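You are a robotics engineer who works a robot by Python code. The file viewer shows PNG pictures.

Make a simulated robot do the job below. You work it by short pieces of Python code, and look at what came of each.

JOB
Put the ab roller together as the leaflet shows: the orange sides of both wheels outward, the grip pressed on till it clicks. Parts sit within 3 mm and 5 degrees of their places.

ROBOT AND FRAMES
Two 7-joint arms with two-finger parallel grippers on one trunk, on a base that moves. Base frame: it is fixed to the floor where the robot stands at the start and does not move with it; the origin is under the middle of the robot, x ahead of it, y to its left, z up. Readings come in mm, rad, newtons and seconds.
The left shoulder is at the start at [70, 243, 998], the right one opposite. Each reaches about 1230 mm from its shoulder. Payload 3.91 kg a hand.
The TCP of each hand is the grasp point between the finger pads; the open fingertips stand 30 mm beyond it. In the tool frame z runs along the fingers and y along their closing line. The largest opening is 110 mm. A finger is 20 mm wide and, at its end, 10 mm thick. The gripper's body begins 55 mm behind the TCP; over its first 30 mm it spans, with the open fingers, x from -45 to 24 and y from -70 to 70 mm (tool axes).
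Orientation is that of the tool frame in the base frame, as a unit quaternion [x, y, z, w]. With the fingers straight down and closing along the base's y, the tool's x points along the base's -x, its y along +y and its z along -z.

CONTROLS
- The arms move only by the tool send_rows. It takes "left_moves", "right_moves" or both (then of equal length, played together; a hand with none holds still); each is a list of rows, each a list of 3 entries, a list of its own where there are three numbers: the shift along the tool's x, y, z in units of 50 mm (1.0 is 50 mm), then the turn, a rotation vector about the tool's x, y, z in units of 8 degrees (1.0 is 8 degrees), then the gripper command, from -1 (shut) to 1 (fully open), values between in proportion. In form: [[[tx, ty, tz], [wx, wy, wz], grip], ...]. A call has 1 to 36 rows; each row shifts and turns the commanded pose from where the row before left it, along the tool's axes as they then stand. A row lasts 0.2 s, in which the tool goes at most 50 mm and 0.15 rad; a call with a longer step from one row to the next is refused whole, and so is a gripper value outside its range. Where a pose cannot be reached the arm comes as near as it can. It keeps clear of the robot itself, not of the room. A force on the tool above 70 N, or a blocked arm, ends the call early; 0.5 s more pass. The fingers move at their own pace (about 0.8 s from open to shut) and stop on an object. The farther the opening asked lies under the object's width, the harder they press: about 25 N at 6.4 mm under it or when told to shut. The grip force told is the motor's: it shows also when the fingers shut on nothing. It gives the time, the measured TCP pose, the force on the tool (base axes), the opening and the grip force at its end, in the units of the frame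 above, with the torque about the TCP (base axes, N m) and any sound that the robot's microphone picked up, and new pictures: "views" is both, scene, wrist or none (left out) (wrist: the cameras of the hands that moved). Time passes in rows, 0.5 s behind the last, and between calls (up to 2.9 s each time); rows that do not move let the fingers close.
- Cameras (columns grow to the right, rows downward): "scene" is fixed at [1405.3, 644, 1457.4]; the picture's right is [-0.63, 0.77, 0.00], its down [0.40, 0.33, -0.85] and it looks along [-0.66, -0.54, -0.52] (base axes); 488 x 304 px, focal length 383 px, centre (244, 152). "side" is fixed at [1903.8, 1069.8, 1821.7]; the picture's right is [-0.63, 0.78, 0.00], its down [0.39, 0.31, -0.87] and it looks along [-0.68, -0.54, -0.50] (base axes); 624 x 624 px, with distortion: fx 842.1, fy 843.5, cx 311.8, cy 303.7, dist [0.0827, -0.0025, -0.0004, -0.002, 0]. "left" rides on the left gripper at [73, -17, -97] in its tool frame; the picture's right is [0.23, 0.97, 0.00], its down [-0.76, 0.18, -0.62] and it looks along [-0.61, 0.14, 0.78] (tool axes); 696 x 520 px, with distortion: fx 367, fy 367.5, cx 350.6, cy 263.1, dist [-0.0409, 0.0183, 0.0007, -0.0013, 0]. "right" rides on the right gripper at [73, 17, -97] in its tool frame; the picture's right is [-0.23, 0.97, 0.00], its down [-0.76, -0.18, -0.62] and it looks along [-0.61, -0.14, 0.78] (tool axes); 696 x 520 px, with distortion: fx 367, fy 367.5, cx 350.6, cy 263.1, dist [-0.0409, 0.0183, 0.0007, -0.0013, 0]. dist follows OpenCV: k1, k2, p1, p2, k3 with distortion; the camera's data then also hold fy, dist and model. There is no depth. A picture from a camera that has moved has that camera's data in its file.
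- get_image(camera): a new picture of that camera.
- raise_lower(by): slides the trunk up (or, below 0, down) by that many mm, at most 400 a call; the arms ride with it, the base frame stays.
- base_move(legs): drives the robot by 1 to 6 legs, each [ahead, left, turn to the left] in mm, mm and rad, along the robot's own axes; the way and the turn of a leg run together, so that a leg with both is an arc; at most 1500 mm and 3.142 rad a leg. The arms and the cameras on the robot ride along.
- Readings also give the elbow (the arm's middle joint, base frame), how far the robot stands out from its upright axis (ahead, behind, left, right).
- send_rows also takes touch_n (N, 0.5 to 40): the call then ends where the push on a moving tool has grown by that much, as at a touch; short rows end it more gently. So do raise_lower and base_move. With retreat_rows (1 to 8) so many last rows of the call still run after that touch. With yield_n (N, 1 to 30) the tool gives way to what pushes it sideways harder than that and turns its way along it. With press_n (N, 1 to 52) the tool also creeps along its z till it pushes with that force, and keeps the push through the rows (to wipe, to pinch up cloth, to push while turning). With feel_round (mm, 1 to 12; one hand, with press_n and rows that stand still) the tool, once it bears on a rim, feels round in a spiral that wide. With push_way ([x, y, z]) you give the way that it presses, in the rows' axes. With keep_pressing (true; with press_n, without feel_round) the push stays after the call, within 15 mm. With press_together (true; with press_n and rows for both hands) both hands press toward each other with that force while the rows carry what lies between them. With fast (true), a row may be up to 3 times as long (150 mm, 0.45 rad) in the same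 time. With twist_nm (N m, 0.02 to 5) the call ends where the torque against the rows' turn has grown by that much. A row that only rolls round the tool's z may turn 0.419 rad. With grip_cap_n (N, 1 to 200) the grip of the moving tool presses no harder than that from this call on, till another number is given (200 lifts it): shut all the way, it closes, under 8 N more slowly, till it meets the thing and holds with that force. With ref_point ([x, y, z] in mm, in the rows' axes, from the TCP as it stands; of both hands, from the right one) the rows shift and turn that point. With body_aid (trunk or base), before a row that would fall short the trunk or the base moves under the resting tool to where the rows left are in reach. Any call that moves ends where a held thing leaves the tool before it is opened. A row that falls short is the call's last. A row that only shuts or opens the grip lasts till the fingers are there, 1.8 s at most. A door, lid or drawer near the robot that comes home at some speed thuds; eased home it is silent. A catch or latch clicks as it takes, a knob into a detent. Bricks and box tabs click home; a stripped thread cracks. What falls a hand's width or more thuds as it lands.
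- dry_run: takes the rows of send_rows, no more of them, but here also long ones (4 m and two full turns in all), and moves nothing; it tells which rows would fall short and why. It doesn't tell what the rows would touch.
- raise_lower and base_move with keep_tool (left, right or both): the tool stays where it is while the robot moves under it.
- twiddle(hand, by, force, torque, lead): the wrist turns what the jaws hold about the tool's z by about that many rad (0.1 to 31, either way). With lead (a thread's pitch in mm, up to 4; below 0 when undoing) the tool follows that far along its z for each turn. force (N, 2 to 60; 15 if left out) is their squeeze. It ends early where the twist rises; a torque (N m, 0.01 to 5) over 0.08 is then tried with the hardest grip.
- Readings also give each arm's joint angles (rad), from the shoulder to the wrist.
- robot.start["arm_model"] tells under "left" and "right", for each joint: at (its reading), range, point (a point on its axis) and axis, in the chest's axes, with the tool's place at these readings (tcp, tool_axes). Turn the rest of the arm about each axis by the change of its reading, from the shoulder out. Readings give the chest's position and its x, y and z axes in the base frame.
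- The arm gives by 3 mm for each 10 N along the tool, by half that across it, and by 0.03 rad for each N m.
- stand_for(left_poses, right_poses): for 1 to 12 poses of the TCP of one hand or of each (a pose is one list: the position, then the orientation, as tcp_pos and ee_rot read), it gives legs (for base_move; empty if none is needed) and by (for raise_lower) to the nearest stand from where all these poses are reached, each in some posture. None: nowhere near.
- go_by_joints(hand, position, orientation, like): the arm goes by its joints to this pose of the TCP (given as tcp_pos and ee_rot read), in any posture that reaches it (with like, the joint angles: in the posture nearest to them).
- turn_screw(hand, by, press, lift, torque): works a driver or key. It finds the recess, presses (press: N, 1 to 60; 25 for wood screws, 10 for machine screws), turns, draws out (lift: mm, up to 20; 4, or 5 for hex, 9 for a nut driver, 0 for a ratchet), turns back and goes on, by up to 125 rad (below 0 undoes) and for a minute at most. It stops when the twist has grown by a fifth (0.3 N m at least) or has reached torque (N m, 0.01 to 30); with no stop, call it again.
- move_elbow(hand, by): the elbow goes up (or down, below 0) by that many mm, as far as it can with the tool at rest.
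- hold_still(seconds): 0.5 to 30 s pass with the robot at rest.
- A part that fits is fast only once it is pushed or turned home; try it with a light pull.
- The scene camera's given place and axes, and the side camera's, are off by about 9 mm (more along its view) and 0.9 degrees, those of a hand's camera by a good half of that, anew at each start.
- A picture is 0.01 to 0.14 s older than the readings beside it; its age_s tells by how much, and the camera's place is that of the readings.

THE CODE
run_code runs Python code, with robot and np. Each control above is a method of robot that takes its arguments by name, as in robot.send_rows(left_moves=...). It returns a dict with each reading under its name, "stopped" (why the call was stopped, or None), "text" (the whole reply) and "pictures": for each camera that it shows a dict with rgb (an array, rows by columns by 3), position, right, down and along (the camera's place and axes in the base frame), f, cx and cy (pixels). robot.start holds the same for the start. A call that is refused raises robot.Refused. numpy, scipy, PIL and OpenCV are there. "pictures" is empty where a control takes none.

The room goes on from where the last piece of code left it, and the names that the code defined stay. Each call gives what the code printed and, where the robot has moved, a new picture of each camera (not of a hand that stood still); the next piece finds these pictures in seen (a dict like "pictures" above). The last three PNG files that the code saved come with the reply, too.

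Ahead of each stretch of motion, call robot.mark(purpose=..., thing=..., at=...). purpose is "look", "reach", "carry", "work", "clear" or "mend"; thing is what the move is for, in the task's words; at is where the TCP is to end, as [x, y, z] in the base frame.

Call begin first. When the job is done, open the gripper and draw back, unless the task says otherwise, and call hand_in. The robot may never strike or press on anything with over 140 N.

Request:
begin()

```text
The code runs in /workdir/runs/start0.
time: 0.0
left_tcp_pos: [600.2, 440.3, 1181.4]
left_ee_rot: [0.0, 1.0, -0.001, 0.001]
left_ft_force: [0.5, -0.2, 0.2]
left_torque: [0.0, -0.02, 0.02]
left_gripper_width: 110.1
left_grasp_force: 0.1
left_joint angles: [2.224, 1.175, -1.634, 1.864, -1.147, 2.007, -2.365]
left_elbow: [264.6, 727.5, 1142.1]
right_tcp_pos: [865.8, -182.4, 1136.8]
right_ee_rot: [-0.001, 1.0, -0.002, 0.002]
right_ft_force: [-0.7, -0.3, 0.2]
right_torque: [-0.03, 0.01, -0.05]
right_gripper_width: 109.9
right_grasp_force: 0.2
right_joint angles: [1.778, 0.543, -1.272, 1.323, -1.484, 2.007, -2.314]
right_elbow: [539.3, -492.0, 1105.9]
trunk travel left (down, up): [-443.0, 497.0]
robot x, y, heading: [-1.1, -1.3, 0.002]
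stands out: [932.0, 271.0, 814.0, 585.0]
chest position: [-5.2, 0.2, 998.5]
chest axes: [[1.0, 0.0, 0.005], [0.0, 1.0, -0.0015], [-0.005, 0.0015, 1.0]]
at 0 s; pictures: scene, right, left, side
```

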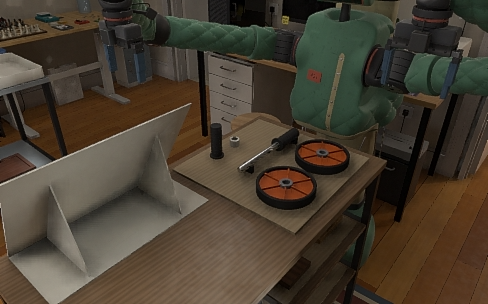

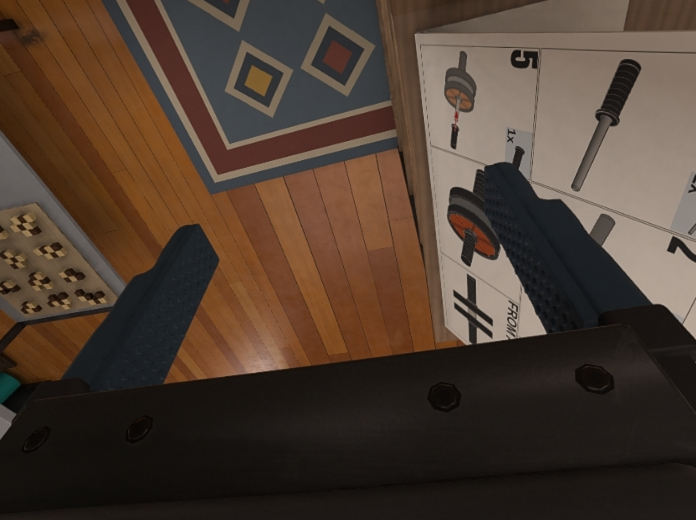

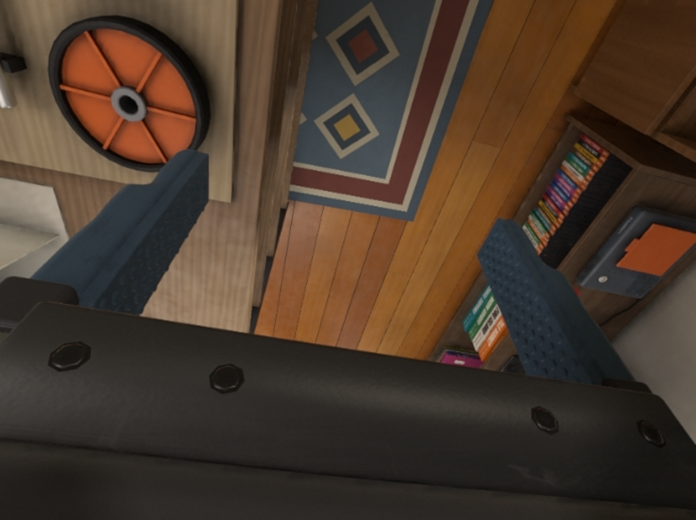

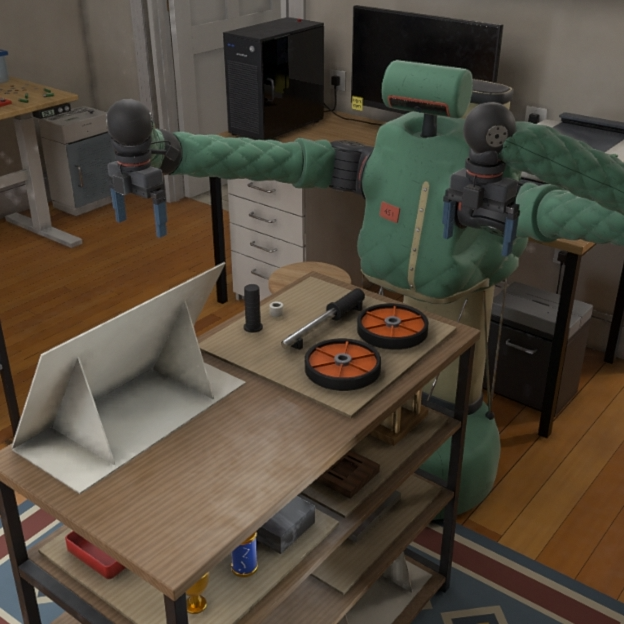

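```python
from PIL import Image
import cv2
print(robot.start.keys())
print(robot.start['arm_model'])
for k,p in robot.start['pictures'].items():
    print(k,{a:b for a,b in p.items() if a!='rgb'})
P0=robot.start['pictures']
def crop(p,box,s,name):
    im=Image.fromarray(p['rgb'] if isinstance(p,dict) else p).crop(box); im=im.resize((int(im.width*s),int(im.height*s)),Image.LANCZOS); im.save(name)
crop(P0['side'],(190,255,490,435),4,'a.png')
crop(P0['scene'],(160,100,400,240),5,'b.png')
im=Image.fromarray(P0['right']['rgb']).crop((400,20,696,360)).rotate(90,expand=True); im.resize((im.width*3,im.height*3),Image.LANCZOS).save('c.png')
```

```text
dict_keys(['stopped', 'text', 'time', 'left_tcp_pos', 'left_ee_rot', 'left_ft_force', 'left_torque', 'left_gripper_width', 'left_grasp_force', 'left_joint angles', 'left_elbow', 'right_tcp_pos', 'right_ee_rot', 'right_ft_force', 'right_torque', 'right_gripper_width', 'right_grasp_force', 'right_joint angles', 'right_elbow', 'trunk travel left (down, up)', 'robot x, y, heading', 'stands out', 'chest position', 'chest axes', 'pictures', 'arm_model'])
{'left': {'at': [2.22303, 1.17408, -1.63363, 1.86384, -1.14651, 2.00678, -2.36475], 'range': [[-1.15192, 2.96706], [-0.40143, 2.56563], [-2.56563, 2.56563], [0.03491, 2.51327], [-2.86234, 2.86234], [-2.00713, 2.00713], [-3.00197, 3.00197]], 'point': [[75.0, 154.3, -1.5], [75.0, 241.0, -1.4], [125.0, 390.5, 36.7], [270.4, 725.2, 144.1], [393.5, 652.2, 224.2], [614.3, 436.3, 365.1], [613.8, 436.4, 310.1]], 'axis': [[0.0, -1.0, -0.0015], [-0.603, -0.0012, 0.7977], [-0.3082, -0.922, -0.2344], [0.5556, 0.0256, -0.8311], [-0.6503, 0.6362, -0.4152], [0.7009, 0.7132, -0.0049], [0.0091, -0.002, 1.0]], 'slides': [False, False, False, False, False, False, False], 'tcp': [612.5, 436.6, 175.1], 'tool_axes':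 [[-1.0, -0.0001, 0.0091], [-0.0001, 1.0, 0.002], [-0.0091, 0.002, -1.0]]}, 'right': {'at': [1.77832, 0.5421, -1.27217, 1.32261, -1.48405, 2.00748, -2.31413], 'range': [[-1.15192, 2.96706], [-0.40143, 2.56563], [-2.56563, 2.56563], [0.03491, 2.51327], [-2.86234, 2.86234], [-2.00713, 2.00713], [-3.00197, 3.00197]], 'point': [[75.0, -157.4, -2.0], [75.0, -244.0, -2.1], [211.2, -327.8, 25.7], [544.5, -492.8, 105.0], [669.5, -412.5, 174.5], [878.9, -186.3, 316.6], [878.4, -186.2, 261.7]], 'axis': [[0.0, -1.0, -0.0015], [0.201, 0.0015, -0.9796], [0.8391, -0.5162, 0.1714], [-0.3408, -0.2533, 0.9054], [0.6171, 0.6662, 0.4187], [-0.7361, 0.6768, 0.008], [-0.009, 0.002, -1.0]], 'slides': [False, False, False, False, False, False, False], 'tcp': [877.2, -185.9, 126.7], 'tool_axes': [[-1.0, 0.0001, 0.009], [0.0001, 1.0, 0.002], [-0.009, 0.002, -1.0]]}}
scene {'position': array([1405.3,  644. , 1457.4]), 'right': array([-0.6328,  0.7744,  0.    ]), 'down': array([ 0.4041,  0.3302, -0.853 ]), 'along': array([-0.6605, -0.5398, -0.5219]), 'f': 383.4, 'cx': 244.0, 'cy': 152.0, 'age_s': 0.092}
right {'position': array([ 792. , -165.7, 1235. ]), 'right': array([ 0.2274,  0.9738, -0.0022]), 'down': array([ 0.7616, -0.1764,  0.6235]), 'along': array([ 0.6067, -0.1434, -0.7819]), 'f': 367.0, 'cx': 350.6, 'cy': 263.1, 'fy': 367.5, 'dist': array([-0.0409,  0.0183,  0.0007, -0.0013,  0.    ]), 'model': 'radial', 'age_s': 0.019}
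left {'position': array([ 527.4,  421.7, 1276.6]), 'right': array([-2.268e-01,  9.739e-01, -5.000e-04]), 'down': array([0.7619, 0.1778, 0.6229]), 'along': array([ 0.6068,  0.1409, -0.7823]), 'f': 367.0, 'cx': 350.6, 'cy': 263.1, 'fy': 367.5, 'dist': array([-0.0409,  0.0183,  0.0007, -0.0013,  0.    ]), 'model': 'radial', 'age_s': 0.029}
side {'position': array([1903.8, 1069.8, 1821.7]), 'right': array([-0.6252,  0.7805,  0.    ]), 'down': array([ 0.3875,  0.3104, -0.868 ]), 'along': array([-0.6775, -0.5427, -0.4965]), 'f': 842.1, 'cx': 311.8, 'cy': 303.7, 'fy': 843.5, 'dist': array([ 0.0827, -0.0025, -0.0004, -0.002 ,  0.    ]), 'model': 'radial', 'age_s': 0.044}
at 0 s; pictures: a.png, b.png, c.png
```

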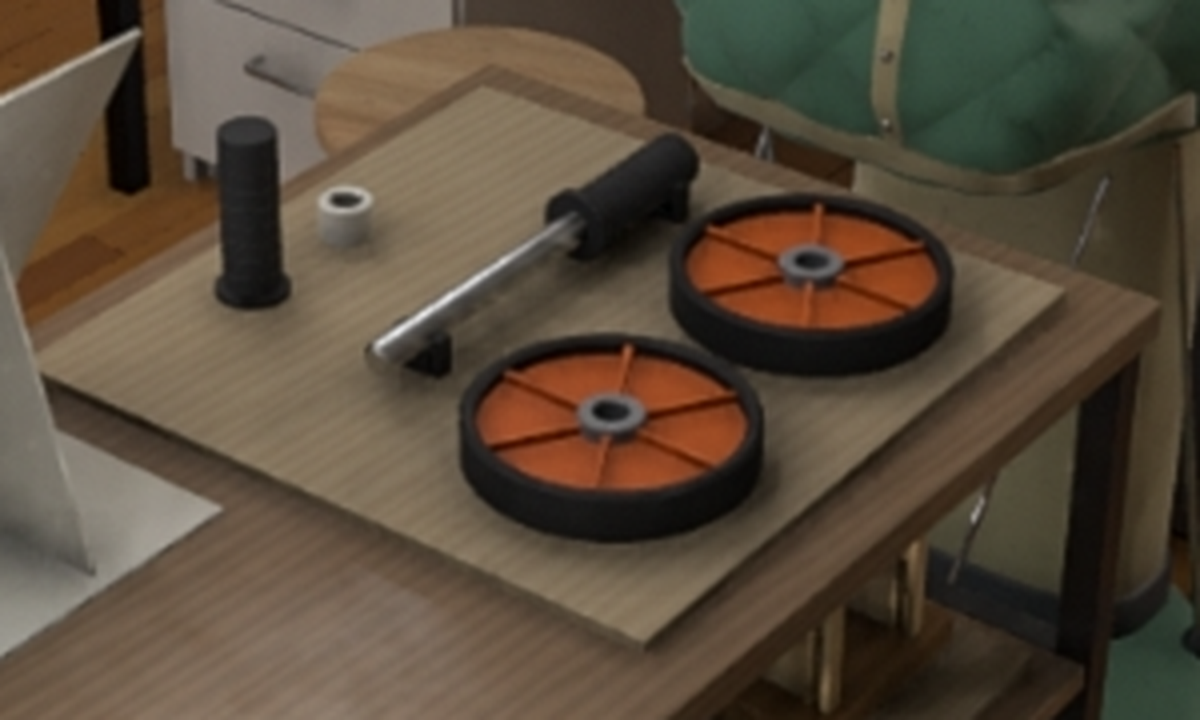

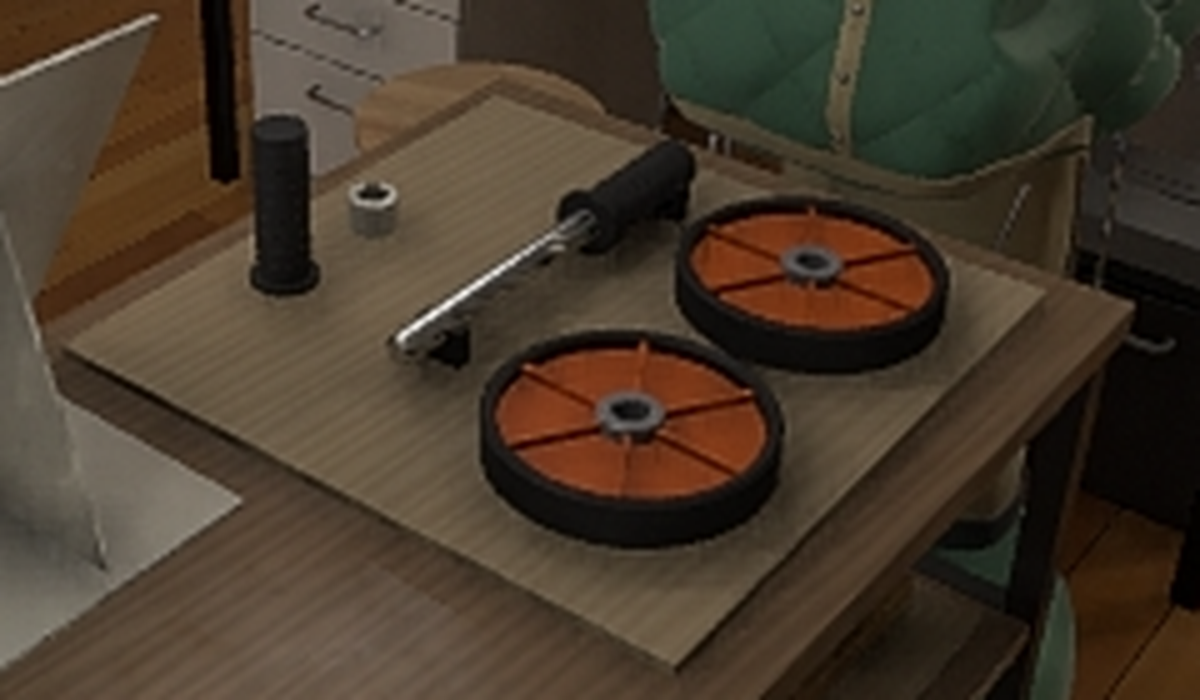

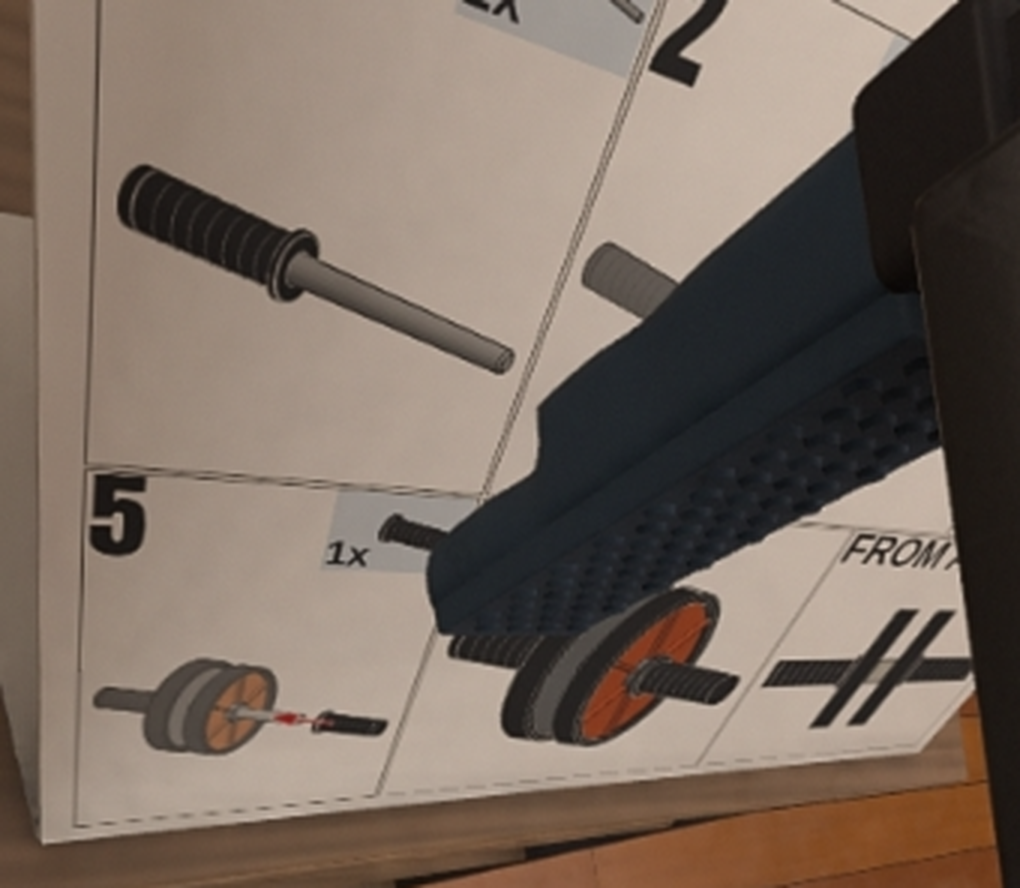

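```python
from scipy.spatial.transform import Rotation as Rot
from scipy.optimize import least_squares
np.set_printoptions(precision=3,suppress=True,linewidth=150)
def KD(p):
    K=np.array([[p['f'],0,p['cx']],[0,p.get('fy',p['f']),p['cy']],[0,0,1.]])
    return K,np.array(p.get('dist',np.zeros(5)),float)
def camR(p): return np.stack([p['right'],p['down'],p['along']],1)
def ray(p,u,v):
    K,D=KD(p)
    n=cv2.undistortPoints(np.array([[[u,v]]],float),K,D)[0,0]
    d=camR(p)@np.array([n[0],n[1],1]); return np.array(p['position'],float),d/np.linalg.norm(d)
def proj(p,X):
    K,D=KD(p); X=np.atleast_2d(np.array(X,float))
    Xc=(X-p['position'])@camR(p)
    return cv2.projectPoints(Xc,np.zeros(3),np.zeros(3),K,D)[0][:,0]
def onz(p,u,v,z):
    o,d=ray(p,u,v); return o+d*(z-o[2])/d[2]
def tri(obs):
    A=np.zeros((3,3));b=np.zeros(3);rs=[]
    for p,u,v in obs:
        o,d=ray(p,u,v);M=np.eye(3)-np.outer(d,d);A+=M;b+=M@o;rs.append((o,M))
    X=np.linalg.solve(A,b); return X,[round(float(np.linalg.norm(M@(X-o))),1) for o,M in rs]
S=lambda u,v:(P0['side'],190+u/4-0.5,255+v/4-0.5)
C=lambda u,v:(P0['scene'],160+u/5-0.5,100+v/5-0.5)
print('wheel near',tri([S(611,411),C(631,408),(P0['left'],128,103)]))
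print('board corner',tri([S(643,641),C(677,664),(P0['left'],232,202)]))
for nm,s,c in [('wheel2',(811,261),(813,260)),('griptop',(247,130),(280,128)),('spacertop',(346,199),(373,191)),('tip',(378,355),(398,349)),('bc2',(1064,290),(1043,290)),('bc3',(486,87),(501,96)),('bc4',(30,368),(62,347)),('tablec',(1158,301),(1135,303)),('tablec2',(493,66),(503,78))]:
    print(nm,tri([S(*s),C(*c)]))
crop(P0['left'],(0,0,300,230),4,'a.png')
```

```text
wheel near (array([695.266, 198.354, 847.188]), [12.5, 11.3, 4.7])
board corner (array([816.059, 309.574, 818.918]), [12.1, 9.1, 6.5])
wheel2 (array([667.548, 287.065, 961.948]), [7.9, 7.9])
griptop (array([ 840.727,   81.667, 1038.534]), [13.2, 13.2])
spacertop (array([2239.74 , 1367.59 , 2078.036]), [0.6, 0.6])
tip (array([599.55 , -48.282, 734.911]), [10.6, 10.6])
bc2 (array([518.222, 351.104, 897.777]), [7.3, 7.3])
bc3 (array([ 967.095,  317.908, 1185.5  ]), [0.1, 0.1])
bc4 (array([ 660.751, -306.976,  655.403]), [6.9, 6.9])
tablec (array([490.134, 391.965, 892.646]), [6.8, 6.8])
tablec2 (array([ 904.662,  271.902, 1154.35 ]), [0.4, 0.4])
at 0 s; pictures: a.png
```

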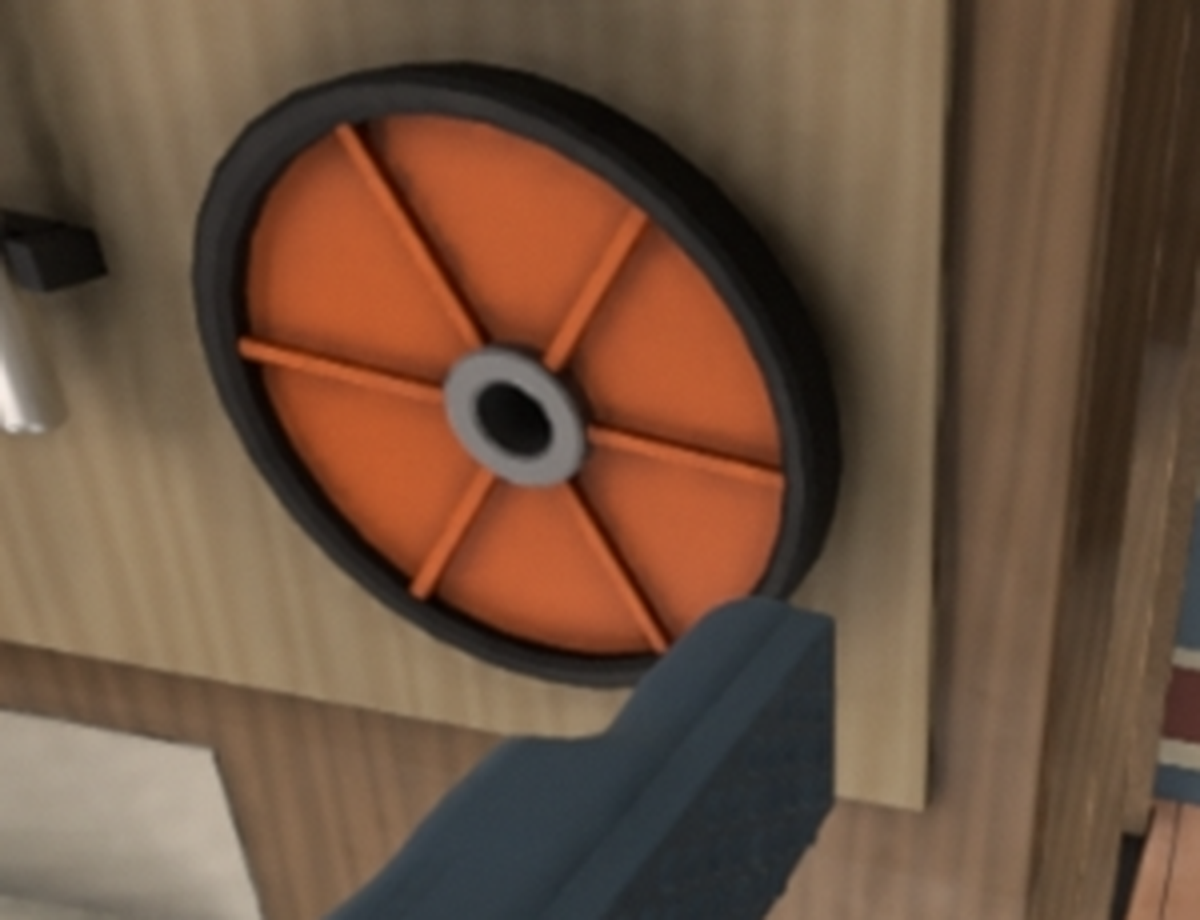

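```python
Lc=lambda u,v:(P0['left'],u/4-0.5,v/4-0.5)
for nm,l,s,c in [('wheel',(513,418),(611,411),(631,408)),('corner',(925,808),(643,641),(677,664)),('stand',(212,747),(221,509),(242,500)),('tip',(22,425),(378,355),(398,349))]:
    print(nm,tri([Lc(*l),S(*s)]),tri([Lc(*l),C(*c)]))
zb=820
for nm,s,c,z in [('wheel1',(611,411),(631,408),zb+30),('wheel2',(811,261),(813,260),zb+30),('gripbase',(253,292),(285,280),zb),('spacertop',(346,199),(373,191),zb+22),('tip',(378,355),(398,349),zb+30),('flange',(572,220),(583,218),zb+30),('gripend',(680,158),(678,162),zb+30),('bc1',(643,641),(677,664),zb),('bc2',(1064,290),(1043,290),zb),('bc3',(486,87),(501,96),zb),('bc4',(30,368),(62,347),zb),('tablec',(1158,301),(1135,303),zb-4),('tablec2',(493,66),(503,78),zb-4),('stand',(221,509),(242,500),zb-4),('wl',(461,415),(480,412),zb+30),('wr',(763,415),(785,415),zb+30)]:
    print(nm,onz(*S(*s),z),onz(*C(*c),z))
for u,v in [(82,486),(14,448),(172,592),(0,468)]:
    print(onz(P0['side'],u,v,816))
for n,x in [('L',robot.start['left_tcp_pos']),('R',robot.start['right_tcp_pos'])]:
    x=np.array(x)
    print(n,proj(P0['side'],[x+[0,60,-30],x+[0,-60,-30]]),proj(P0['scene'],[x+[0,60,-30],x+[0,-60,-30]]))
crop(P0['side'],(80,80,260,260),5,'a.png')
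crop(P0['side'],(420,90,600,270),5,'b.png')
```

```text
wheel (array([700.174, 192.839, 837.273]), [4.7, 4.7]) (array([691.231, 205.85 , 857.053]), [2.0, 2.0])
corner (array([820.718, 305.996, 811.302]), [6.6, 6.6]) (array([809.632, 313.772, 824.758]), [1.8, 1.8])
stand (array([857.216,  53.554, 800.797]), [2.5, 2.5]) (array([845.641,  65.78 , 817.979]), [3.2, 3.2])
tip (array([732.936,  55.572, 836.121]), [1.4, 1.4]) (array([724.255,  70.869, 854.713]), [1.5, 1.5])
wheel1 [713.801 198.194 850.   ] [681.925 198.256 850.   ]
wheel2 [521.397 194.262 850.   ] [483.996 197.907 850.   ]
gripbase [706.372 -61.981 820.   ] [669.543 -68.783 820.   ]
spacertop [621.335 -64.815 842.   ] [577.502 -74.401 842.   ]
tip [748.456  67.86  850.   ] [717.921  64.339 850.   ]
flange [569.046  61.533 850.   ] [530.839  60.154 850.   ]
gripend [471.033  67.072 850.   ] [430.232  66.237 850.   ]
bc1 [829.185 304.925 820.   ] [804.912 309.326 820.   ]
bc2 [415.339 297.733 820.   ] [379.6   304.614 820.   ]
bc3 [ 428.778 -114.339  820.   ] [ 378.329 -120.015  820.   ]
bc4 [ 842.024 -103.645  820.   ] [ 808.699 -120.282  820.   ]
tablec [386.504 342.341 816.   ] [351.399 352.953 816.   ]
tablec2 [ 397.546 -133.61   816.   ] [ 346.568 -142.154  816.   ]
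stand [871.415  65.242 816.   ] [842.317  59.601 816.   ]
wl [765.753 139.35  850.   ] [736.436 137.349 850.   ]
wr [667.202 262.335 850.   ] [634.909 265.923 850.   ]
[1275.812   57.153  816.   ]
[1287.391 -122.516  816.   ]
[1338.086  349.415  816.   ]
[1334.544  -94.281  816.   ]
L [[517.164 248.077]
 [458.714 230.652]] [[442.513  96.276]
 [384.362  82.386]]
R [[172.191 228.35 ]
 [132.228 213.127]] [[142.578  82.798]
 [114.028  72.276]]
at 0 s; pictures: a.png, b.png
```

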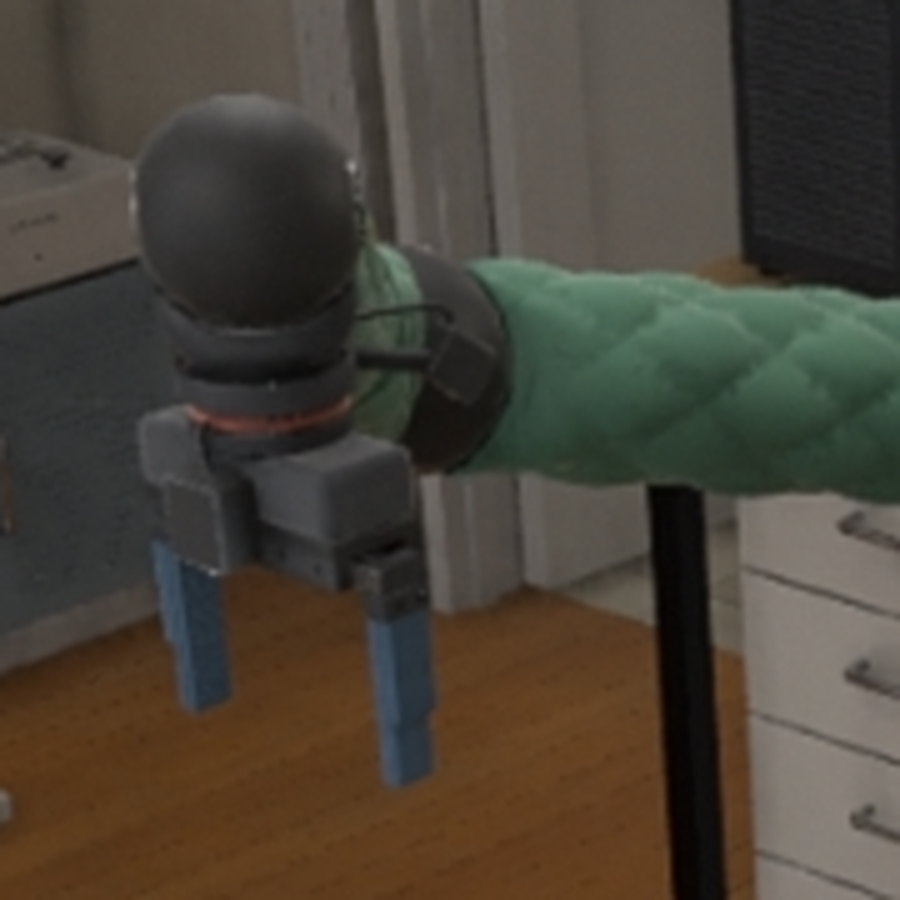

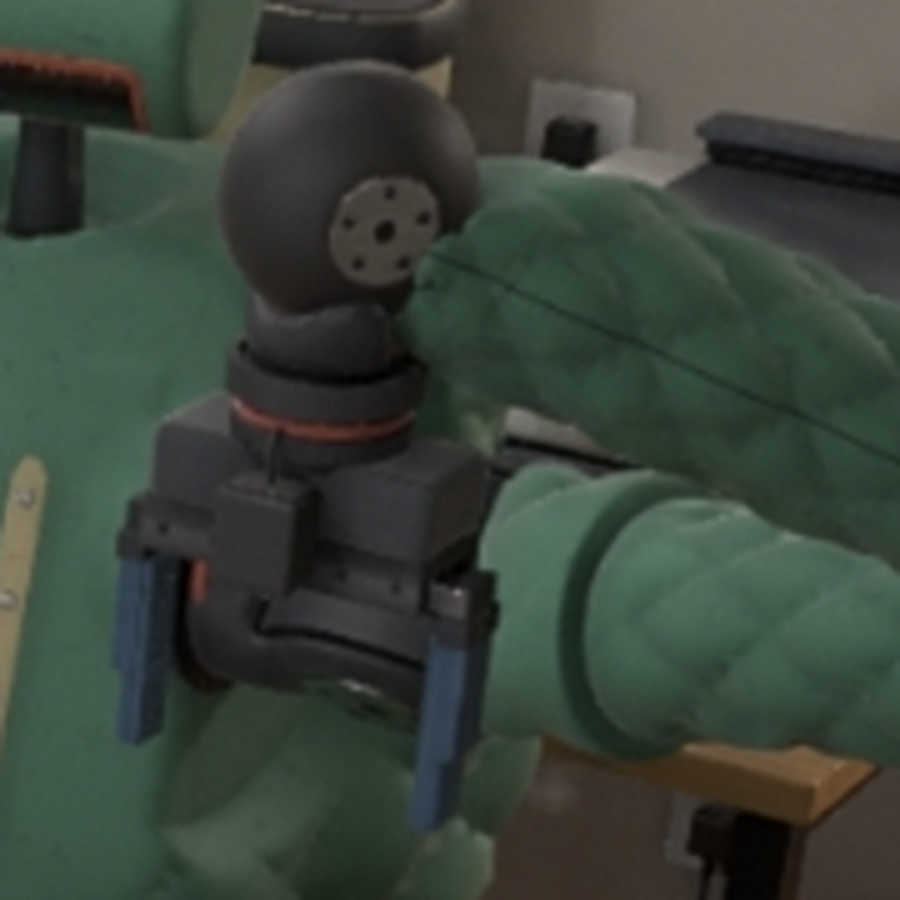

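```python
AM=robot.start['arm_model']; last=robot.start
def fk(h,q,chest=None,cax=None):
    m=AM[h]; T=np.eye(4); pts=[]
    for i in range(7):
        a=np.array(m['axis'][i]);a/=np.linalg.norm(a);p=np.array(m['point'][i])
        pts.append(T[:3,:3]@p+T[:3,3])
        R=Rot.from_rotvec(a*(q[i]-m['at'][i])).as_matrix();Ti=np.eye(4);Ti[:3,:3]=R;Ti[:3,3]=p-R@p;T=T@Ti
    p=T[:3,:3]@np.array(m['tcp'])+T[:3,3];R=T[:3,:3]@np.array(m['tool_axes']).T
    c=np.array(last['chest position'] if chest is None else chest);A=np.array(last['chest axes'] if cax is None else cax).T
    return A@p+c,A@R,np.array(pts)@A.T+c
def pose(h,r=None):
    r=r or last
    return np.array(r[h+'_tcp_pos'],float),Rot.from_quat(r[h+'_ee_rot'])
def ori(z,x):
    z=np.array(z,float);z/=np.linalg.norm(z);x=np.array(x,float);x-=z*(x@z);x/=np.linalg.norm(x)
    return Rot.from_matrix(np.stack([x,np.cross(z,x),z],1))
def hd(a): return np.array([np.cos(np.radians(a)),np.sin(np.radians(a)),0])
def down(yaw=0): return ori([0,0,-1],-hd(yaw))
def torows(p,R,seq):
    rows=[]
    for p1,R1,g in seq:
        p1=np.array(p1,float)
        rows.append([(R.inv().apply(p1-p)/50).tolist(),((R.inv()*R1).as_rotvec()/np.radians(8)).tolist(),float(g)]);p,R=p1,R1
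    return rows
for h in ('left','right'):
    print(fk(h,last[h+'_joint angles']))
def dry(h,seq):
    r=robot.dry_run(**{h+'_moves':torows(*pose(h),[(p,R,1) for p,R in seq])}); print(h,r['text']); return r
r=dry('left',[([500,270,950],down(0)),([500,270,872],down(0)),([500,200,1020],down(0)),([495,62,950],down(0)),([495,62,860],down(0)),([495,62,950],down(0)),([500,285,900],ori([0,-1,0],[0,0,-1])),([500,285,875],ori([0,-1,0],[0,0,-1]))])
print(r.keys())
print(robot.get_image(camera='left')['text'])
```

```text
(array([ 606.143,  437.622, 1176.23 ]), array([[-1.   , -0.001, -0.003],
       [-0.001,  1.   ,  0.001],
       [ 0.003,  0.001, -1.   ]]), array([[  69.807,  154.498,  997.144],
       [  69.807,  241.198,  997.114],
       [ 119.47 ,  390.813, 1035.204],
       [ 263.992,  725.84 , 1142.771],
       [ 386.691,  653.073, 1223.698],
       [ 606.845,  437.586, 1366.24 ],
       [ 606.663,  437.61 , 1311.238]]))
(array([ 871.392, -186.042, 1129.689]), array([[-1.   ,  0.001, -0.004],
       [ 0.001,  1.   ,  0.001],
       [ 0.004,  0.001, -1.   ]]), array([[  69.81 , -157.203,  997.111],
       [  69.811, -243.803,  997.141],
       [ 205.807, -327.687, 1025.689],
       [ 538.589, -492.877, 1106.771],
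       [ 663.291, -412.549, 1176.775],
       [ 872.112, -186.267, 1319.598],
       [ 871.895, -186.218, 1264.695]]))
left left hand would fall short: row 7, 8 (row 7: joint 4 at its end (1 is at the shoulder); short by 164.0 mm and 1.501 rad; another posture of the arm reaches the last pose; with body_aid the robot looks for a place from which the rows are in reach)
dict_keys(['stopped', 'text', 'left hand would fall short', 'pictures'])
taken
at 0 s; pictures: scene, side
```

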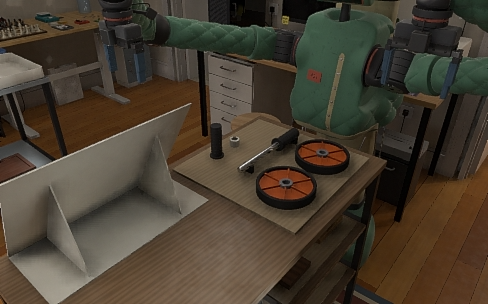

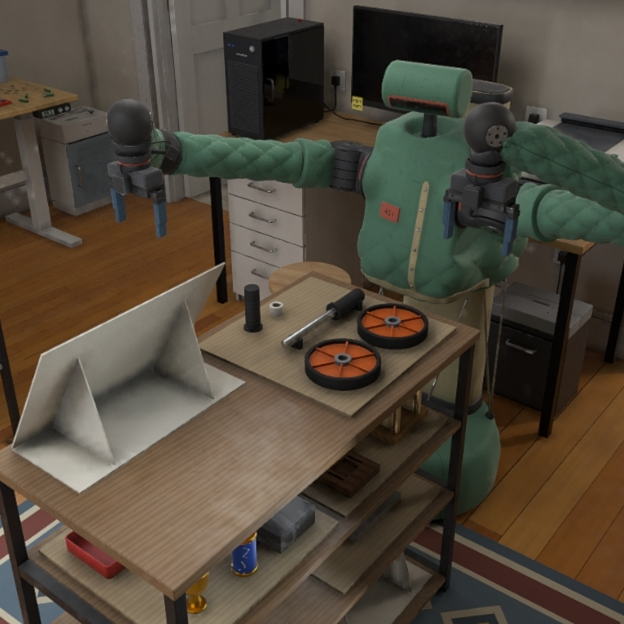

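```python
C0=np.array(robot.start['chest position'])
def ik(h,p,R,q0,chest,w=3.0):
    rg=np.array(AM[h]['range']);q0=np.clip(q0,rg[:,0]+1e-3,rg[:,1]-1e-3);mid=rg.mean(1);hw=(rg[:,1]-rg[:,0])/2
    def f(q):
        pp,RR,_=fk(h,q,chest)
        return np.r_[pp-p,300*Rot.from_matrix(RR@R.as_matrix().T).as_rotvec(),w*(q-q0),0.7*((q-mid)/hw)**4]
    s=least_squares(f,q0,bounds=(rg[:,0],rg[:,1]),max_nfev=30);return s.x,np.linalg.norm(s.fun[:6])
def track(h,seq,dch,q=None,p0=None):
    ch=np.array(last['chest position'])+dch
    q=np.array(last[h+'_joint angles']) if q is None else q
    p,R=pose(h);p=p+dch
    for p1,R1 in seq:
        p1=np.array(p1,float);rv=(R1*R.inv()).as_rotvec();n=int(max(2,np.linalg.norm(p1-p)/80,np.linalg.norm(rv)/0.3));mx=0
        for i in range(1,n+1):
            q,e=ik(h,p+(p1-p)*i/n,Rot.from_rotvec(rv*i/n)*R,q,ch);mx=max(mx,e)
        print(h[0],p1,np.round(q,2),'err',round(e,1),round(mx,1),'elbow',np.round(fk(h,q,ch)[2][3]));p,R=p1,R1
q=np.array(AM['left']['at']);q[3]=2.513;pts=fk('left',q)[2];print(np.linalg.norm(pts[5]-pts[1]))
UP=[0,0,1];DN=[0,0,-1]
for dch in ([0,0,200],[-200,0,150]):
    dch=np.array(dch,float);print(dch)
    track('left',[([500,270,872],down(0)),([560,250,1050],down(0)),([495,62,860],down(0)),([495,62,950],down(0)),([500,285,875],ori(hd(-70),DN))],dch)
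    track('left',[([425,195,872],down(-90)),([560,250,1050],down(-130)),([495,62,860],down(180)),([495,62,950],down(180)),([520,220,880],ori(hd(-70),UP))],dch)
    track('right',[([560,120,1010],ori(hd(60),hd(150))),([560,0,1100],ori(hd(60),UP)),([480,150,1170],ori(hd(60),hd(-30))),([480,150,945],ori(hd(60),hd(-30))),([600,-70,855],down(0)),([520,220,1170],down(0)),([700,120,872],down(0)),([520,145,1200],down(0))],dch)
```

```text
394.25788415177675
[  0.   0. 200.]
l [500. 270. 872.] [ 1.64  1.14 -1.99  2.39 -1.82  1.31 -1.87] err 0.0 0.0 elbow [ 326.  719. 1199.]
l [ 560.  250. 1050.] [ 1.86  1.08 -1.8   2.3  -1.45  1.5  -1.94] err 0.0 0.0 elbow [ 346.  702. 1271.]
l [495.  62. 860.] [ 1.56  0.66 -1.91  2.32 -1.82  1.33 -1.45] err 0.0 0.0 elbow [ 518.  545. 1178.]
l [495.  62. 950.] [ 1.67  0.68 -1.81  2.36 -1.64  1.39 -1.46] err 0.0 0.0 elbow [ 511.  554. 1232.]
l [500. 285. 875.] [ 1.05  1.46 -1.78  2.21 -2.69 -0.61 -2.65] err 0.0 18.8 elbow [ 148.  775. 1143.]
l [425. 195. 872.] [ 2.09  0.7  -2.57  2.51 -1.84  0.89 -3.  ] err 9.7 10.8 elbow [ 456.  572. 1384.]
l [ 560.  250. 1050.] [ 2.39  0.45 -2.57  2.51 -2.04  0.83 -3.  ] err 212.2 212.2 elbow [ 430.  457. 1540.]
l [495.  62. 860.] [ 2.55 -0.4  -2.57  2.48 -2.55  0.21 -3.  ] err 136.4 195.4 elbow [ 369.   11. 1587.]
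l [495.  62. 950.] [ 2.79 -0.4  -2.57  2.46 -2.86 -0.1  -2.73] err 115.2 125.0 elbow [ 269.   11. 1646.]
l [520. 220. 880.] [ 2.2  -0.4  -2.57  2.51 -2.86  1.84 -3.  ] err 410.6 410.6 elbow [ 483.   11. 1462.]
r [ 560.  120. 1010.] [ 0.45  0.44 -0.87  2.33 -2.75  0.62 -1.26] err 0.0 0.0 elbow [ 310. -447.  756.]
r [ 560.    0. 1100.] [ 0.26  0.23 -0.33  2.47 -2.24  1.03 -0.17] err 0.0 0.0 elbow [ 241. -353.  694.]
r [ 480.  150. 1170.] [ 0.15 -0.4  -0.53  2.51 -2.71  1.42  1.22] err 3.2 5.1 elbow [175. -15. 717.]
r [480. 150. 945.] [-0.17 -0.08 -0.54  2.36 -2.46  0.9   0.93] err 0.0 0.0 elbow [   8. -183.  662.]
r [600. -70. 855.] [ 0.12 -0.1  -0.05  2.17 -2.86  2.01  3.  ] err 185.5 185.5 elbow [ 168. -187.  667.]
r [ 520.  220. 1170.] [ 0.41 -0.4  -0.38  2.13 -2.86  2.01  3.  ] err 372.9 372.9 elbow [298. -20. 760.]
r [700. 120. 872.] [ 0.41 -0.25 -0.21  1.75 -2.86  2.01  3.  ] err 228.2 332.4 elbow [ 313. -104.  733.]
r [ 520.  145. 1200.] [ 0.38 -0.4  -0.29  2.25 -2.86  2.01  3.  ] err 372.7 372.7 elbow [287. -23. 752.]
[-200.    0.  150.]
l [500. 270. 872.] [ 1.7   0.95 -1.9   1.97 -1.59  1.34 -2.13] err 0.0 0.0 elbow [ 211.  662. 1178.]
l [ 560.  250. 1050.] [ 1.87  0.87 -1.78  1.82 -1.38  1.54 -2.21] err 0.0 0.0 elbow [ 234.  630. 1249.]
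l [495.  62. 860.] [ 1.65  0.61 -1.86  1.92 -1.59  1.32 -1.83] err 0.0 0.0 elbow [ 334.  520. 1174.]
l [495.  62. 950.] [ 1.74  0.62 -1.8   1.94 -1.48  1.41 -1.85] err 0.0 0.0 elbow [ 325.  526. 1219.]
l [500. 285. 875.] [ 1.71  1.16 -2.3   1.9  -2.45 -0.72 -2.56] err 0.0 0.1 elbow [ 113.  725. 1155.]
l [425. 195. 872.] [ 2.19  0.55 -2.57  2.26 -1.75  0.8  -3.  ] err 76.1 76.1 elbow [ 271.  508. 1396.]
l [ 560.  250. 1050.] [ 2.36  0.54 -2.57  2.24 -2.23  0.69 -3.  ] err 277.6 277.6 elbow [ 226.  504. 1460.]
l [495.  62. 860.] [ 2.2   0.18 -2.57  2.08 -2.86  0.03 -3.  ] err 242.8 270.6 elbow [ 322.  318. 1436.]
l [495.  62. 950.] [ 2.37  0.16 -2.57  2.1  -2.86 -0.14 -3.  ] err 237.7 240.1 elbow [ 268.  308. 1509.]
l [520. 220. 880.] [ 2.4  -0.23 -2.57  2.51 -2.86  1.62 -3.  ] err 449.8 449.8 elbow [ 246.   96. 1509.]
r [ 560.  120. 1010.] [ 0.74  0.4  -0.83  1.96 -2.32  0.51 -1.5 ] err 0.0 0.0 elbow [ 232. -428.  788.]
r [ 560.    0. 1100.] [ 0.6   0.26 -0.36  2.05 -2.05  0.93 -0.26] err 0.0 0.0 elbow [ 195. -370.  732.]
r [ 480.  150. 1170.] [ 0.54 -0.31 -0.31  2.14 -2.49  1.31  1.26] err 0.0 0.0 elbow [163. -70. 725.]
r [480. 150. 945.] [ 0.22 -0.14 -0.38  2.06 -2.32  0.96  0.97] err 0.0 0.0 elbow [  20. -157.  634.]
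r [600. -70. 855.] [ 0.57 -0.05 -0.11  1.66 -2.86  2.01  3.  ] err 169.9 169.9 elbow [ 193. -214.  713.]
r [ 520.  220. 1170.] [ 1.01 -0.4  -0.26  1.42 -2.86  2.01  3.  ] err 316.5 316.5 elbow [308. -26. 913.]
r [700. 120. 872.] [ 0.94 -0.22 -0.24  1.05 -2.86  2.01  3.  ] err 192.7 282.9 elbow [ 316. -116.  868.]
r [ 520.  145. 1200.] [ 0.97 -0.32 -0.23  1.58 -2.86  2.01  3.  ] err 319.2 319.2 elbow [312. -67. 889.]
at 0 s; pictures: none, as the robot has not moved
```

```python
sd=P0['side']
for nm,u,v,z in [('leg',546,436,0),('leg2',222,303,0),('drawer',236,298,0),('box',556,405,0),('deskcorner',581,247,740),('stool',310,280,450),('stool',310,280,600),('base',480,510,0)]:
    print(nm,onz(sd,u+11.5,v-6,z))
print(onz(P0['scene'],398,221,0),onz(P0['scene'],436,104,740))
QN=np.array([1.8,0.75,-1.7,1.9,-1.6,1.2,0])
def ik(h,p,R,q0,chest,w=1.0):
    rg=np.array(AM[h]['range']);q0=np.clip(q0,rg[:,0]+1e-3,rg[:,1]-1e-3);mid=rg.mean(1);hw=(rg[:,1]-rg[:,0])/2
    def f(q):
        pp,RR,pts=fk(h,q,chest)
        return np.r_[pp-p,300*Rot.from_matrix(RR@R.as_matrix().T).as_rotvec(),w*(q-q0),0.7*((q-mid)/hw)**4,3*(q[2]-QN[2])]
    s=least_squares(f,q0,bounds=(rg[:,0],rg[:,1]),max_nfev=30);return s.x,np.linalg.norm(s.fun[:6])
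for dch in ([0,0,250],[-150,0,150]):
    dch=np.array(dch,float);print(dch)
    track('left',[([425,195,872],down(90)),([560,250,1050],down(90)),([495,62,860],down(179)),([495,62,950],down(179)),([520,220,880],ori(hd(-60),UP))],dch)
    track('left',[([500,270,872],down(0)),([560,250,1050],down(0)),([495,62,860],down(0)),([495,62,950],down(0)),([500,285,875],ori(hd(-70),DN))],dch)
    track('right',[([560,120,1010],ori(hd(90),hd(180))),([560,0,1100],ori(hd(90),UP)),([520,150,1170],ori(hd(90),hd(0))),([520,150,945],ori(hd(90),hd(0))),([600,-70,855],down(180)),([520,220,1170],down(180)),([700,120,872],down(180)),([520,145,1230],down(180))],dch)
```

```text
leg [-429.121  282.485    0.   ]
leg2 [ -412.375 -1228.239     0.   ]
drawer [ -484.58  -1210.897     0.   ]
box [-619.475  234.195   -0.   ]
deskcorner [-379.167  301.198  740.   ]
stool [-152.084 -533.575  450.   ]
stool [  72.734 -358.241  600.   ]
base [ 36.527 279.982  -0.   ]
[-411.453  278.639    0.   ] [-371.292  309.876  740.   ]
[  0.   0. 250.]
l [425. 195. 872.] [ 1.22  1.03 -1.72  2.49 -2.04  1.45 -0.07] err 0.0 0.0 elbow [ 359.  686. 1136.]
l [ 560.  250. 1050.] [ 1.65  1.09 -1.68  2.31 -1.57  1.52 -0.36] err 0.0 0.0 elbow [ 351.  704. 1266.]
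l [495.  62. 860.] [ 1.26  0.69 -1.7   2.28 -1.97  1.48  1.61] err 0.0 0.0 elbow [ 487.  559. 1109.]
l [495.  62. 950.] [ 1.44  0.7  -1.69  2.34 -1.79  1.49  1.64] err 0.0 0.0 elbow [ 504.  560. 1186.]
l [520. 220. 880.] [ 0.45  1.3  -1.22  2.22 -2.36 -0.39  0.09] err 0.1 1.9 elbow [ 160.  753. 1092.]
l [500. 270. 872.] [ 1.29  1.15 -1.71  2.35 -1.94  1.37 -1.9 ] err 0.0 0.0 elbow [ 312.  720. 1172.]
l [ 560.  250. 1050.] [ 1.66  1.09 -1.68  2.31 -1.57  1.52 -1.93] err 0.0 0.0 elbow [ 351.  704. 1267.]
l [495.  62. 860.] [ 1.28  0.69 -1.72  2.28 -1.96  1.47 -1.51] err 0.0 0.0 elbow [ 489.  559. 1114.]
l [495.  62. 950.] [ 1.44  0.7  -1.69  2.34 -1.79  1.49 -1.48] err 0.0 0.0 elbow [ 504.  560. 1187.]
l [500. 285. 875.] [ 0.89  1.41 -1.69  2.14 -2.68 -0.64 -2.71] err 0.0 2.0 elbow [ 164.  769. 1165.]
r [ 560.  120. 1010.] [ 0.98  0.68 -1.41  2.13 -0.76  0.18 -2.88] err 0.0 0.0 elbow [ 441. -556. 1004.]
r [ 560.    0. 1100.] [ 1.39  0.95 -1.7   2.26  0.28  0.27 -2.12] err 0.0 0.0 elbow [ 410. -661. 1180.]
r [ 520.  150. 1170.] [ 1.31  0.64 -1.47  2.29  0.85 -0.11 -1.05] err 0.0 0.0 elbow [ 510. -539. 1132.]
r [520. 150. 945.] [ 1.06  0.63 -1.66  2.11  0.69  0.12 -1.24] err 0.0 0.0 elbow [ 469. -532. 1021.]
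r [600. -70. 855.] [ 1.34  0.67 -1.72  2.08  1.26 -1.4  -1.7 ] err 0.0 0.0 elbow [ 503. -552. 1140.]
r [ 520.  220. 1170.] [ 1.92  0.12 -1.67  1.93  1.89 -1.4  -1.38] err 0.0 0.0 elbow [ 579. -272. 1431.]
r [700. 120. 872.] [ 1.41  0.28 -1.72  1.68  1.39 -1.4  -1.72] err 0.0 0.0 elbow [ 591. -360. 1156.]
r [ 520.  145. 1230.] [ 2.04  0.27 -1.67  2.01  2.   -1.41 -1.45] err 0.0 0.0 elbow [ 546. -351. 1484.]
[-150.    0.  150.]
l [425. 195. 872.] [ 1.53  0.96 -1.71  2.26 -1.7   1.45 -0.27] err 0.0 0.0 elbow [ 260.  663. 1127.]
l [ 560.  250. 1050.] [ 1.81  0.93 -1.69  1.95 -1.41  1.59 -0.56] err 0.0 0.0 elbow [ 263.  653. 1227.]
l [495.  62. 860.] [ 1.52  0.66 -1.71  2.04 -1.68  1.44  1.37] err 0.0 0.0 elbow [ 370.  542. 1119.]
l [495.  62. 950.] [ 1.67  0.66 -1.7   2.05 -1.53  1.48  1.37] err 0.0 0.0 elbow [ 368.  544. 1185.]
l [520. 220. 880.] [ 1.1   1.23 -1.59  2.09 -2.34 -0.34  0.37] err 0.0 0.0 elbow [ 113.  738. 1048.]
l [500. 270. 872.] [ 1.54  1.03 -1.71  2.09 -1.67  1.43 -2.07] err 0.0 0.0 elbow [ 230.  685. 1133.]
l [ 560.  250. 1050.] [ 1.81  0.93 -1.69  1.95 -1.41  1.59 -2.13] err 0.0 0.0 elbow [ 263.  653. 1227.]
l [495.  62. 860.] [ 1.53  0.66 -1.71  2.04 -1.68  1.44 -1.75] err 0.0 0.0 elbow [ 370.  542. 1121.]
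l [495.  62. 950.] [ 1.67  0.66 -1.7   2.05 -1.53  1.48 -1.75] err 0.0 0.0 elbow [ 368.  544. 1185.]
l [500. 285. 875.] [ 1.23  1.31 -1.74  2.   -2.77 -0.6  -2.35] err 0.0 0.0 elbow [  84.  754. 1083.]
r [ 560.  120. 1010.] [ 1.23  0.62 -1.4   1.87 -0.41  0.35 -3.  ] err 0.0 0.0 elbow [ 357. -527.  996.]
r [ 560.    0. 1100.] [ 1.63  0.83 -1.73  1.95  0.24  0.47 -1.85] err 0.0 0.0 elbow [ 310. -619. 1163.]
r [ 520.  150. 1170.] [ 1.75  0.6  -1.73  1.98  0.6   0.24 -0.5 ] err 0.0 0.0 elbow [ 381. -518. 1222.]
r [520. 150. 945.] [ 1.36  0.58 -1.71  1.9   0.43  0.28 -0.71] err 0.0 0.0 elbow [ 380. -510. 1044.]
r [600. -70. 855.] [ 1.55  0.59 -1.73  1.79 -1.63  1.4   1.2 ] err 0.0 0.0 elbow [ 388. -516. 1130.]
r [ 520.  220. 1170.] [ 2.01  0.11 -1.69  1.57 -1.13  1.51  1.42] err 0.0 0.0 elbow [ 412. -269. 1373.]
r [700. 120. 872.] [ 1.56  0.19 -1.72  1.33 -1.55  1.42  1.13] err 0.0 0.0 elbow [ 457. -312. 1134.]
r [ 520.  145. 1230.] [ 2.09  0.24 -1.69  1.64 -1.06  1.55  1.36] err 0.0 0.0 elbow [ 385. -337. 1410.]
at 0 s; pictures: none, as the robot has not moved
```

```python
robot.mark(purpose='reach',thing='working height over the ab roller parts and leaflet',at=[600,440,1431])
last=robot.raise_lower(by=250)
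print(last['text'])
```

```text
time: 3.6
left_tcp_pos: [600.9, 440.2, 1429.2]
left_ee_rot: [0.0, 1.0, -0.001, 0.0]
left_ft_force: [-0.2, 0.4, 0.4]
left_torque: [0.01, 0.02, 0.03]
left_gripper_width: 110.1
left_grasp_force: 0.0
left_joint angles: [2.218, 1.173, -1.63, 1.862, -1.148, 2.007, -2.365]
left_elbow: [266.3, 728.1, 1394.1]
right_tcp_pos: [866.8, -182.5, 1385.5]
right_ee_rot: [-0.001, 1.0, -0.002, 0.002]
right_ft_force: [0.1, -0.1, -0.8]
right_torque: [0.03, 0.01, 0.01]
right_gripper_width: 109.9
right_grasp_force: 0.1
right_joint angles: [1.778, 0.541, -1.276, 1.319, -1.485, 2.005, -2.316]
right_elbow: [539.0, -489.6, 1357.0]
trunk travel left (down, up): [-693.0, 247.0]
robot x, y, heading: [-1.1, -1.3, 0.002]
stands out: [933.0, 271.0, 814.0, 583.0]
chest position: [-6.3, 3.2, 1249.2]
chest axes: [[1.0, 0.0, 0.0048], [0.0, 1.0, -0.0016], [-0.0048, 0.0016, 1.0]]
at 4 s; pictures: scene, right, left, side
```

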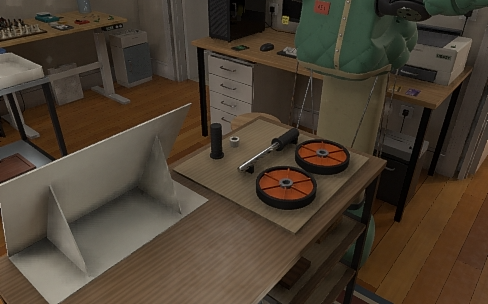

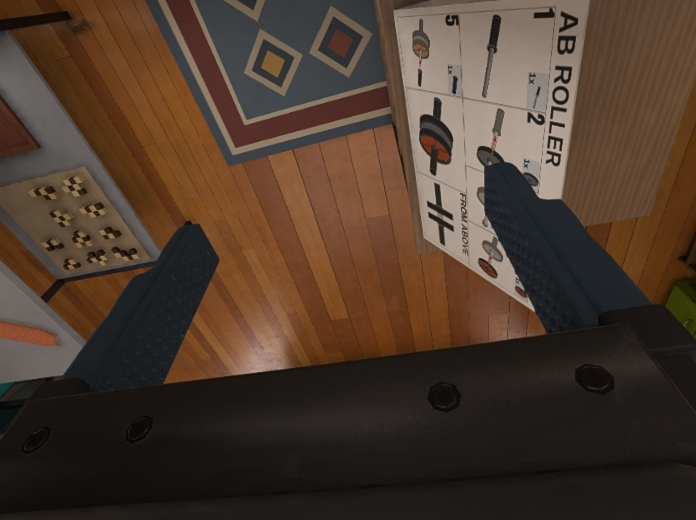

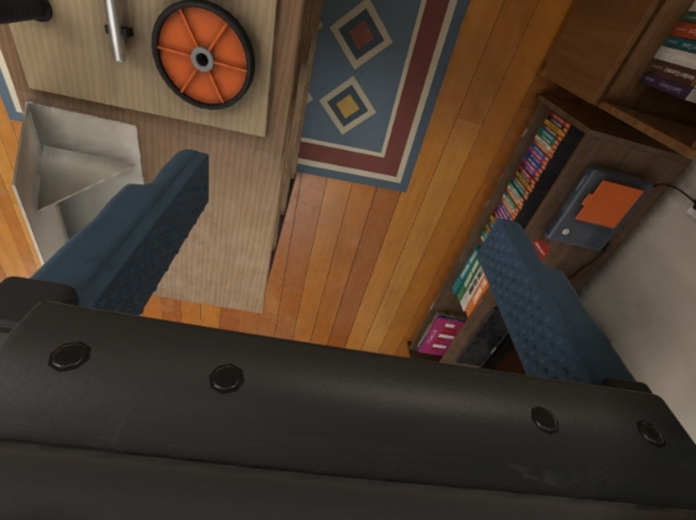

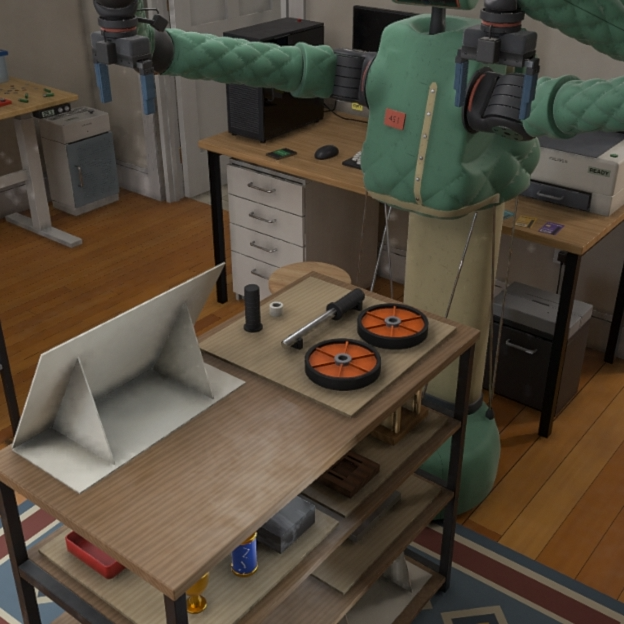

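```python
P1=dict(seen); LOG={0:(robot.start,P0),1:(last,P1)}
for k in (0,1):
    r,P=LOG[k]
    for h in ('left','right'):
        p,R=pose(h,r); print(k,h,R.inv().apply(P[h]['position']-p),np.round(R.inv().as_matrix()@camR(P[h]),4).T.ravel())
im=Image.fromarray(P1['right']['rgb']).crop((385,0,605,320)).rotate(90,expand=True); im.resize((im.width*4,im.height*4),Image.LANCZOS).save('a.png')
crop(P1['left'],(0,0,300,230),4,'b.png')
crop(P1['side'],(80,0,560,130),3,'c.png')
```

```text
0 left [ 72.609 -18.791 -95.308] [ 0.227  0.974 -0.002 -0.763  0.177 -0.622 -0.605  0.142  0.783]
0 right [ 73.373  16.454 -98.561] [-0.229  0.973 -0.001 -0.764 -0.18  -0.62  -0.603 -0.141  0.785]
1 left [ 73.9   -18.292 -96.164] [ 0.228  0.974 -0.001 -0.761  0.178 -0.624 -0.607  0.143  0.782]
1 right [ 72.575  17.656 -97.662] [-0.228  0.974 -0.001 -0.763 -0.18  -0.62  -0.604 -0.14   0.784]
at 4 s; pictures: a.png, b.png, c.png
```

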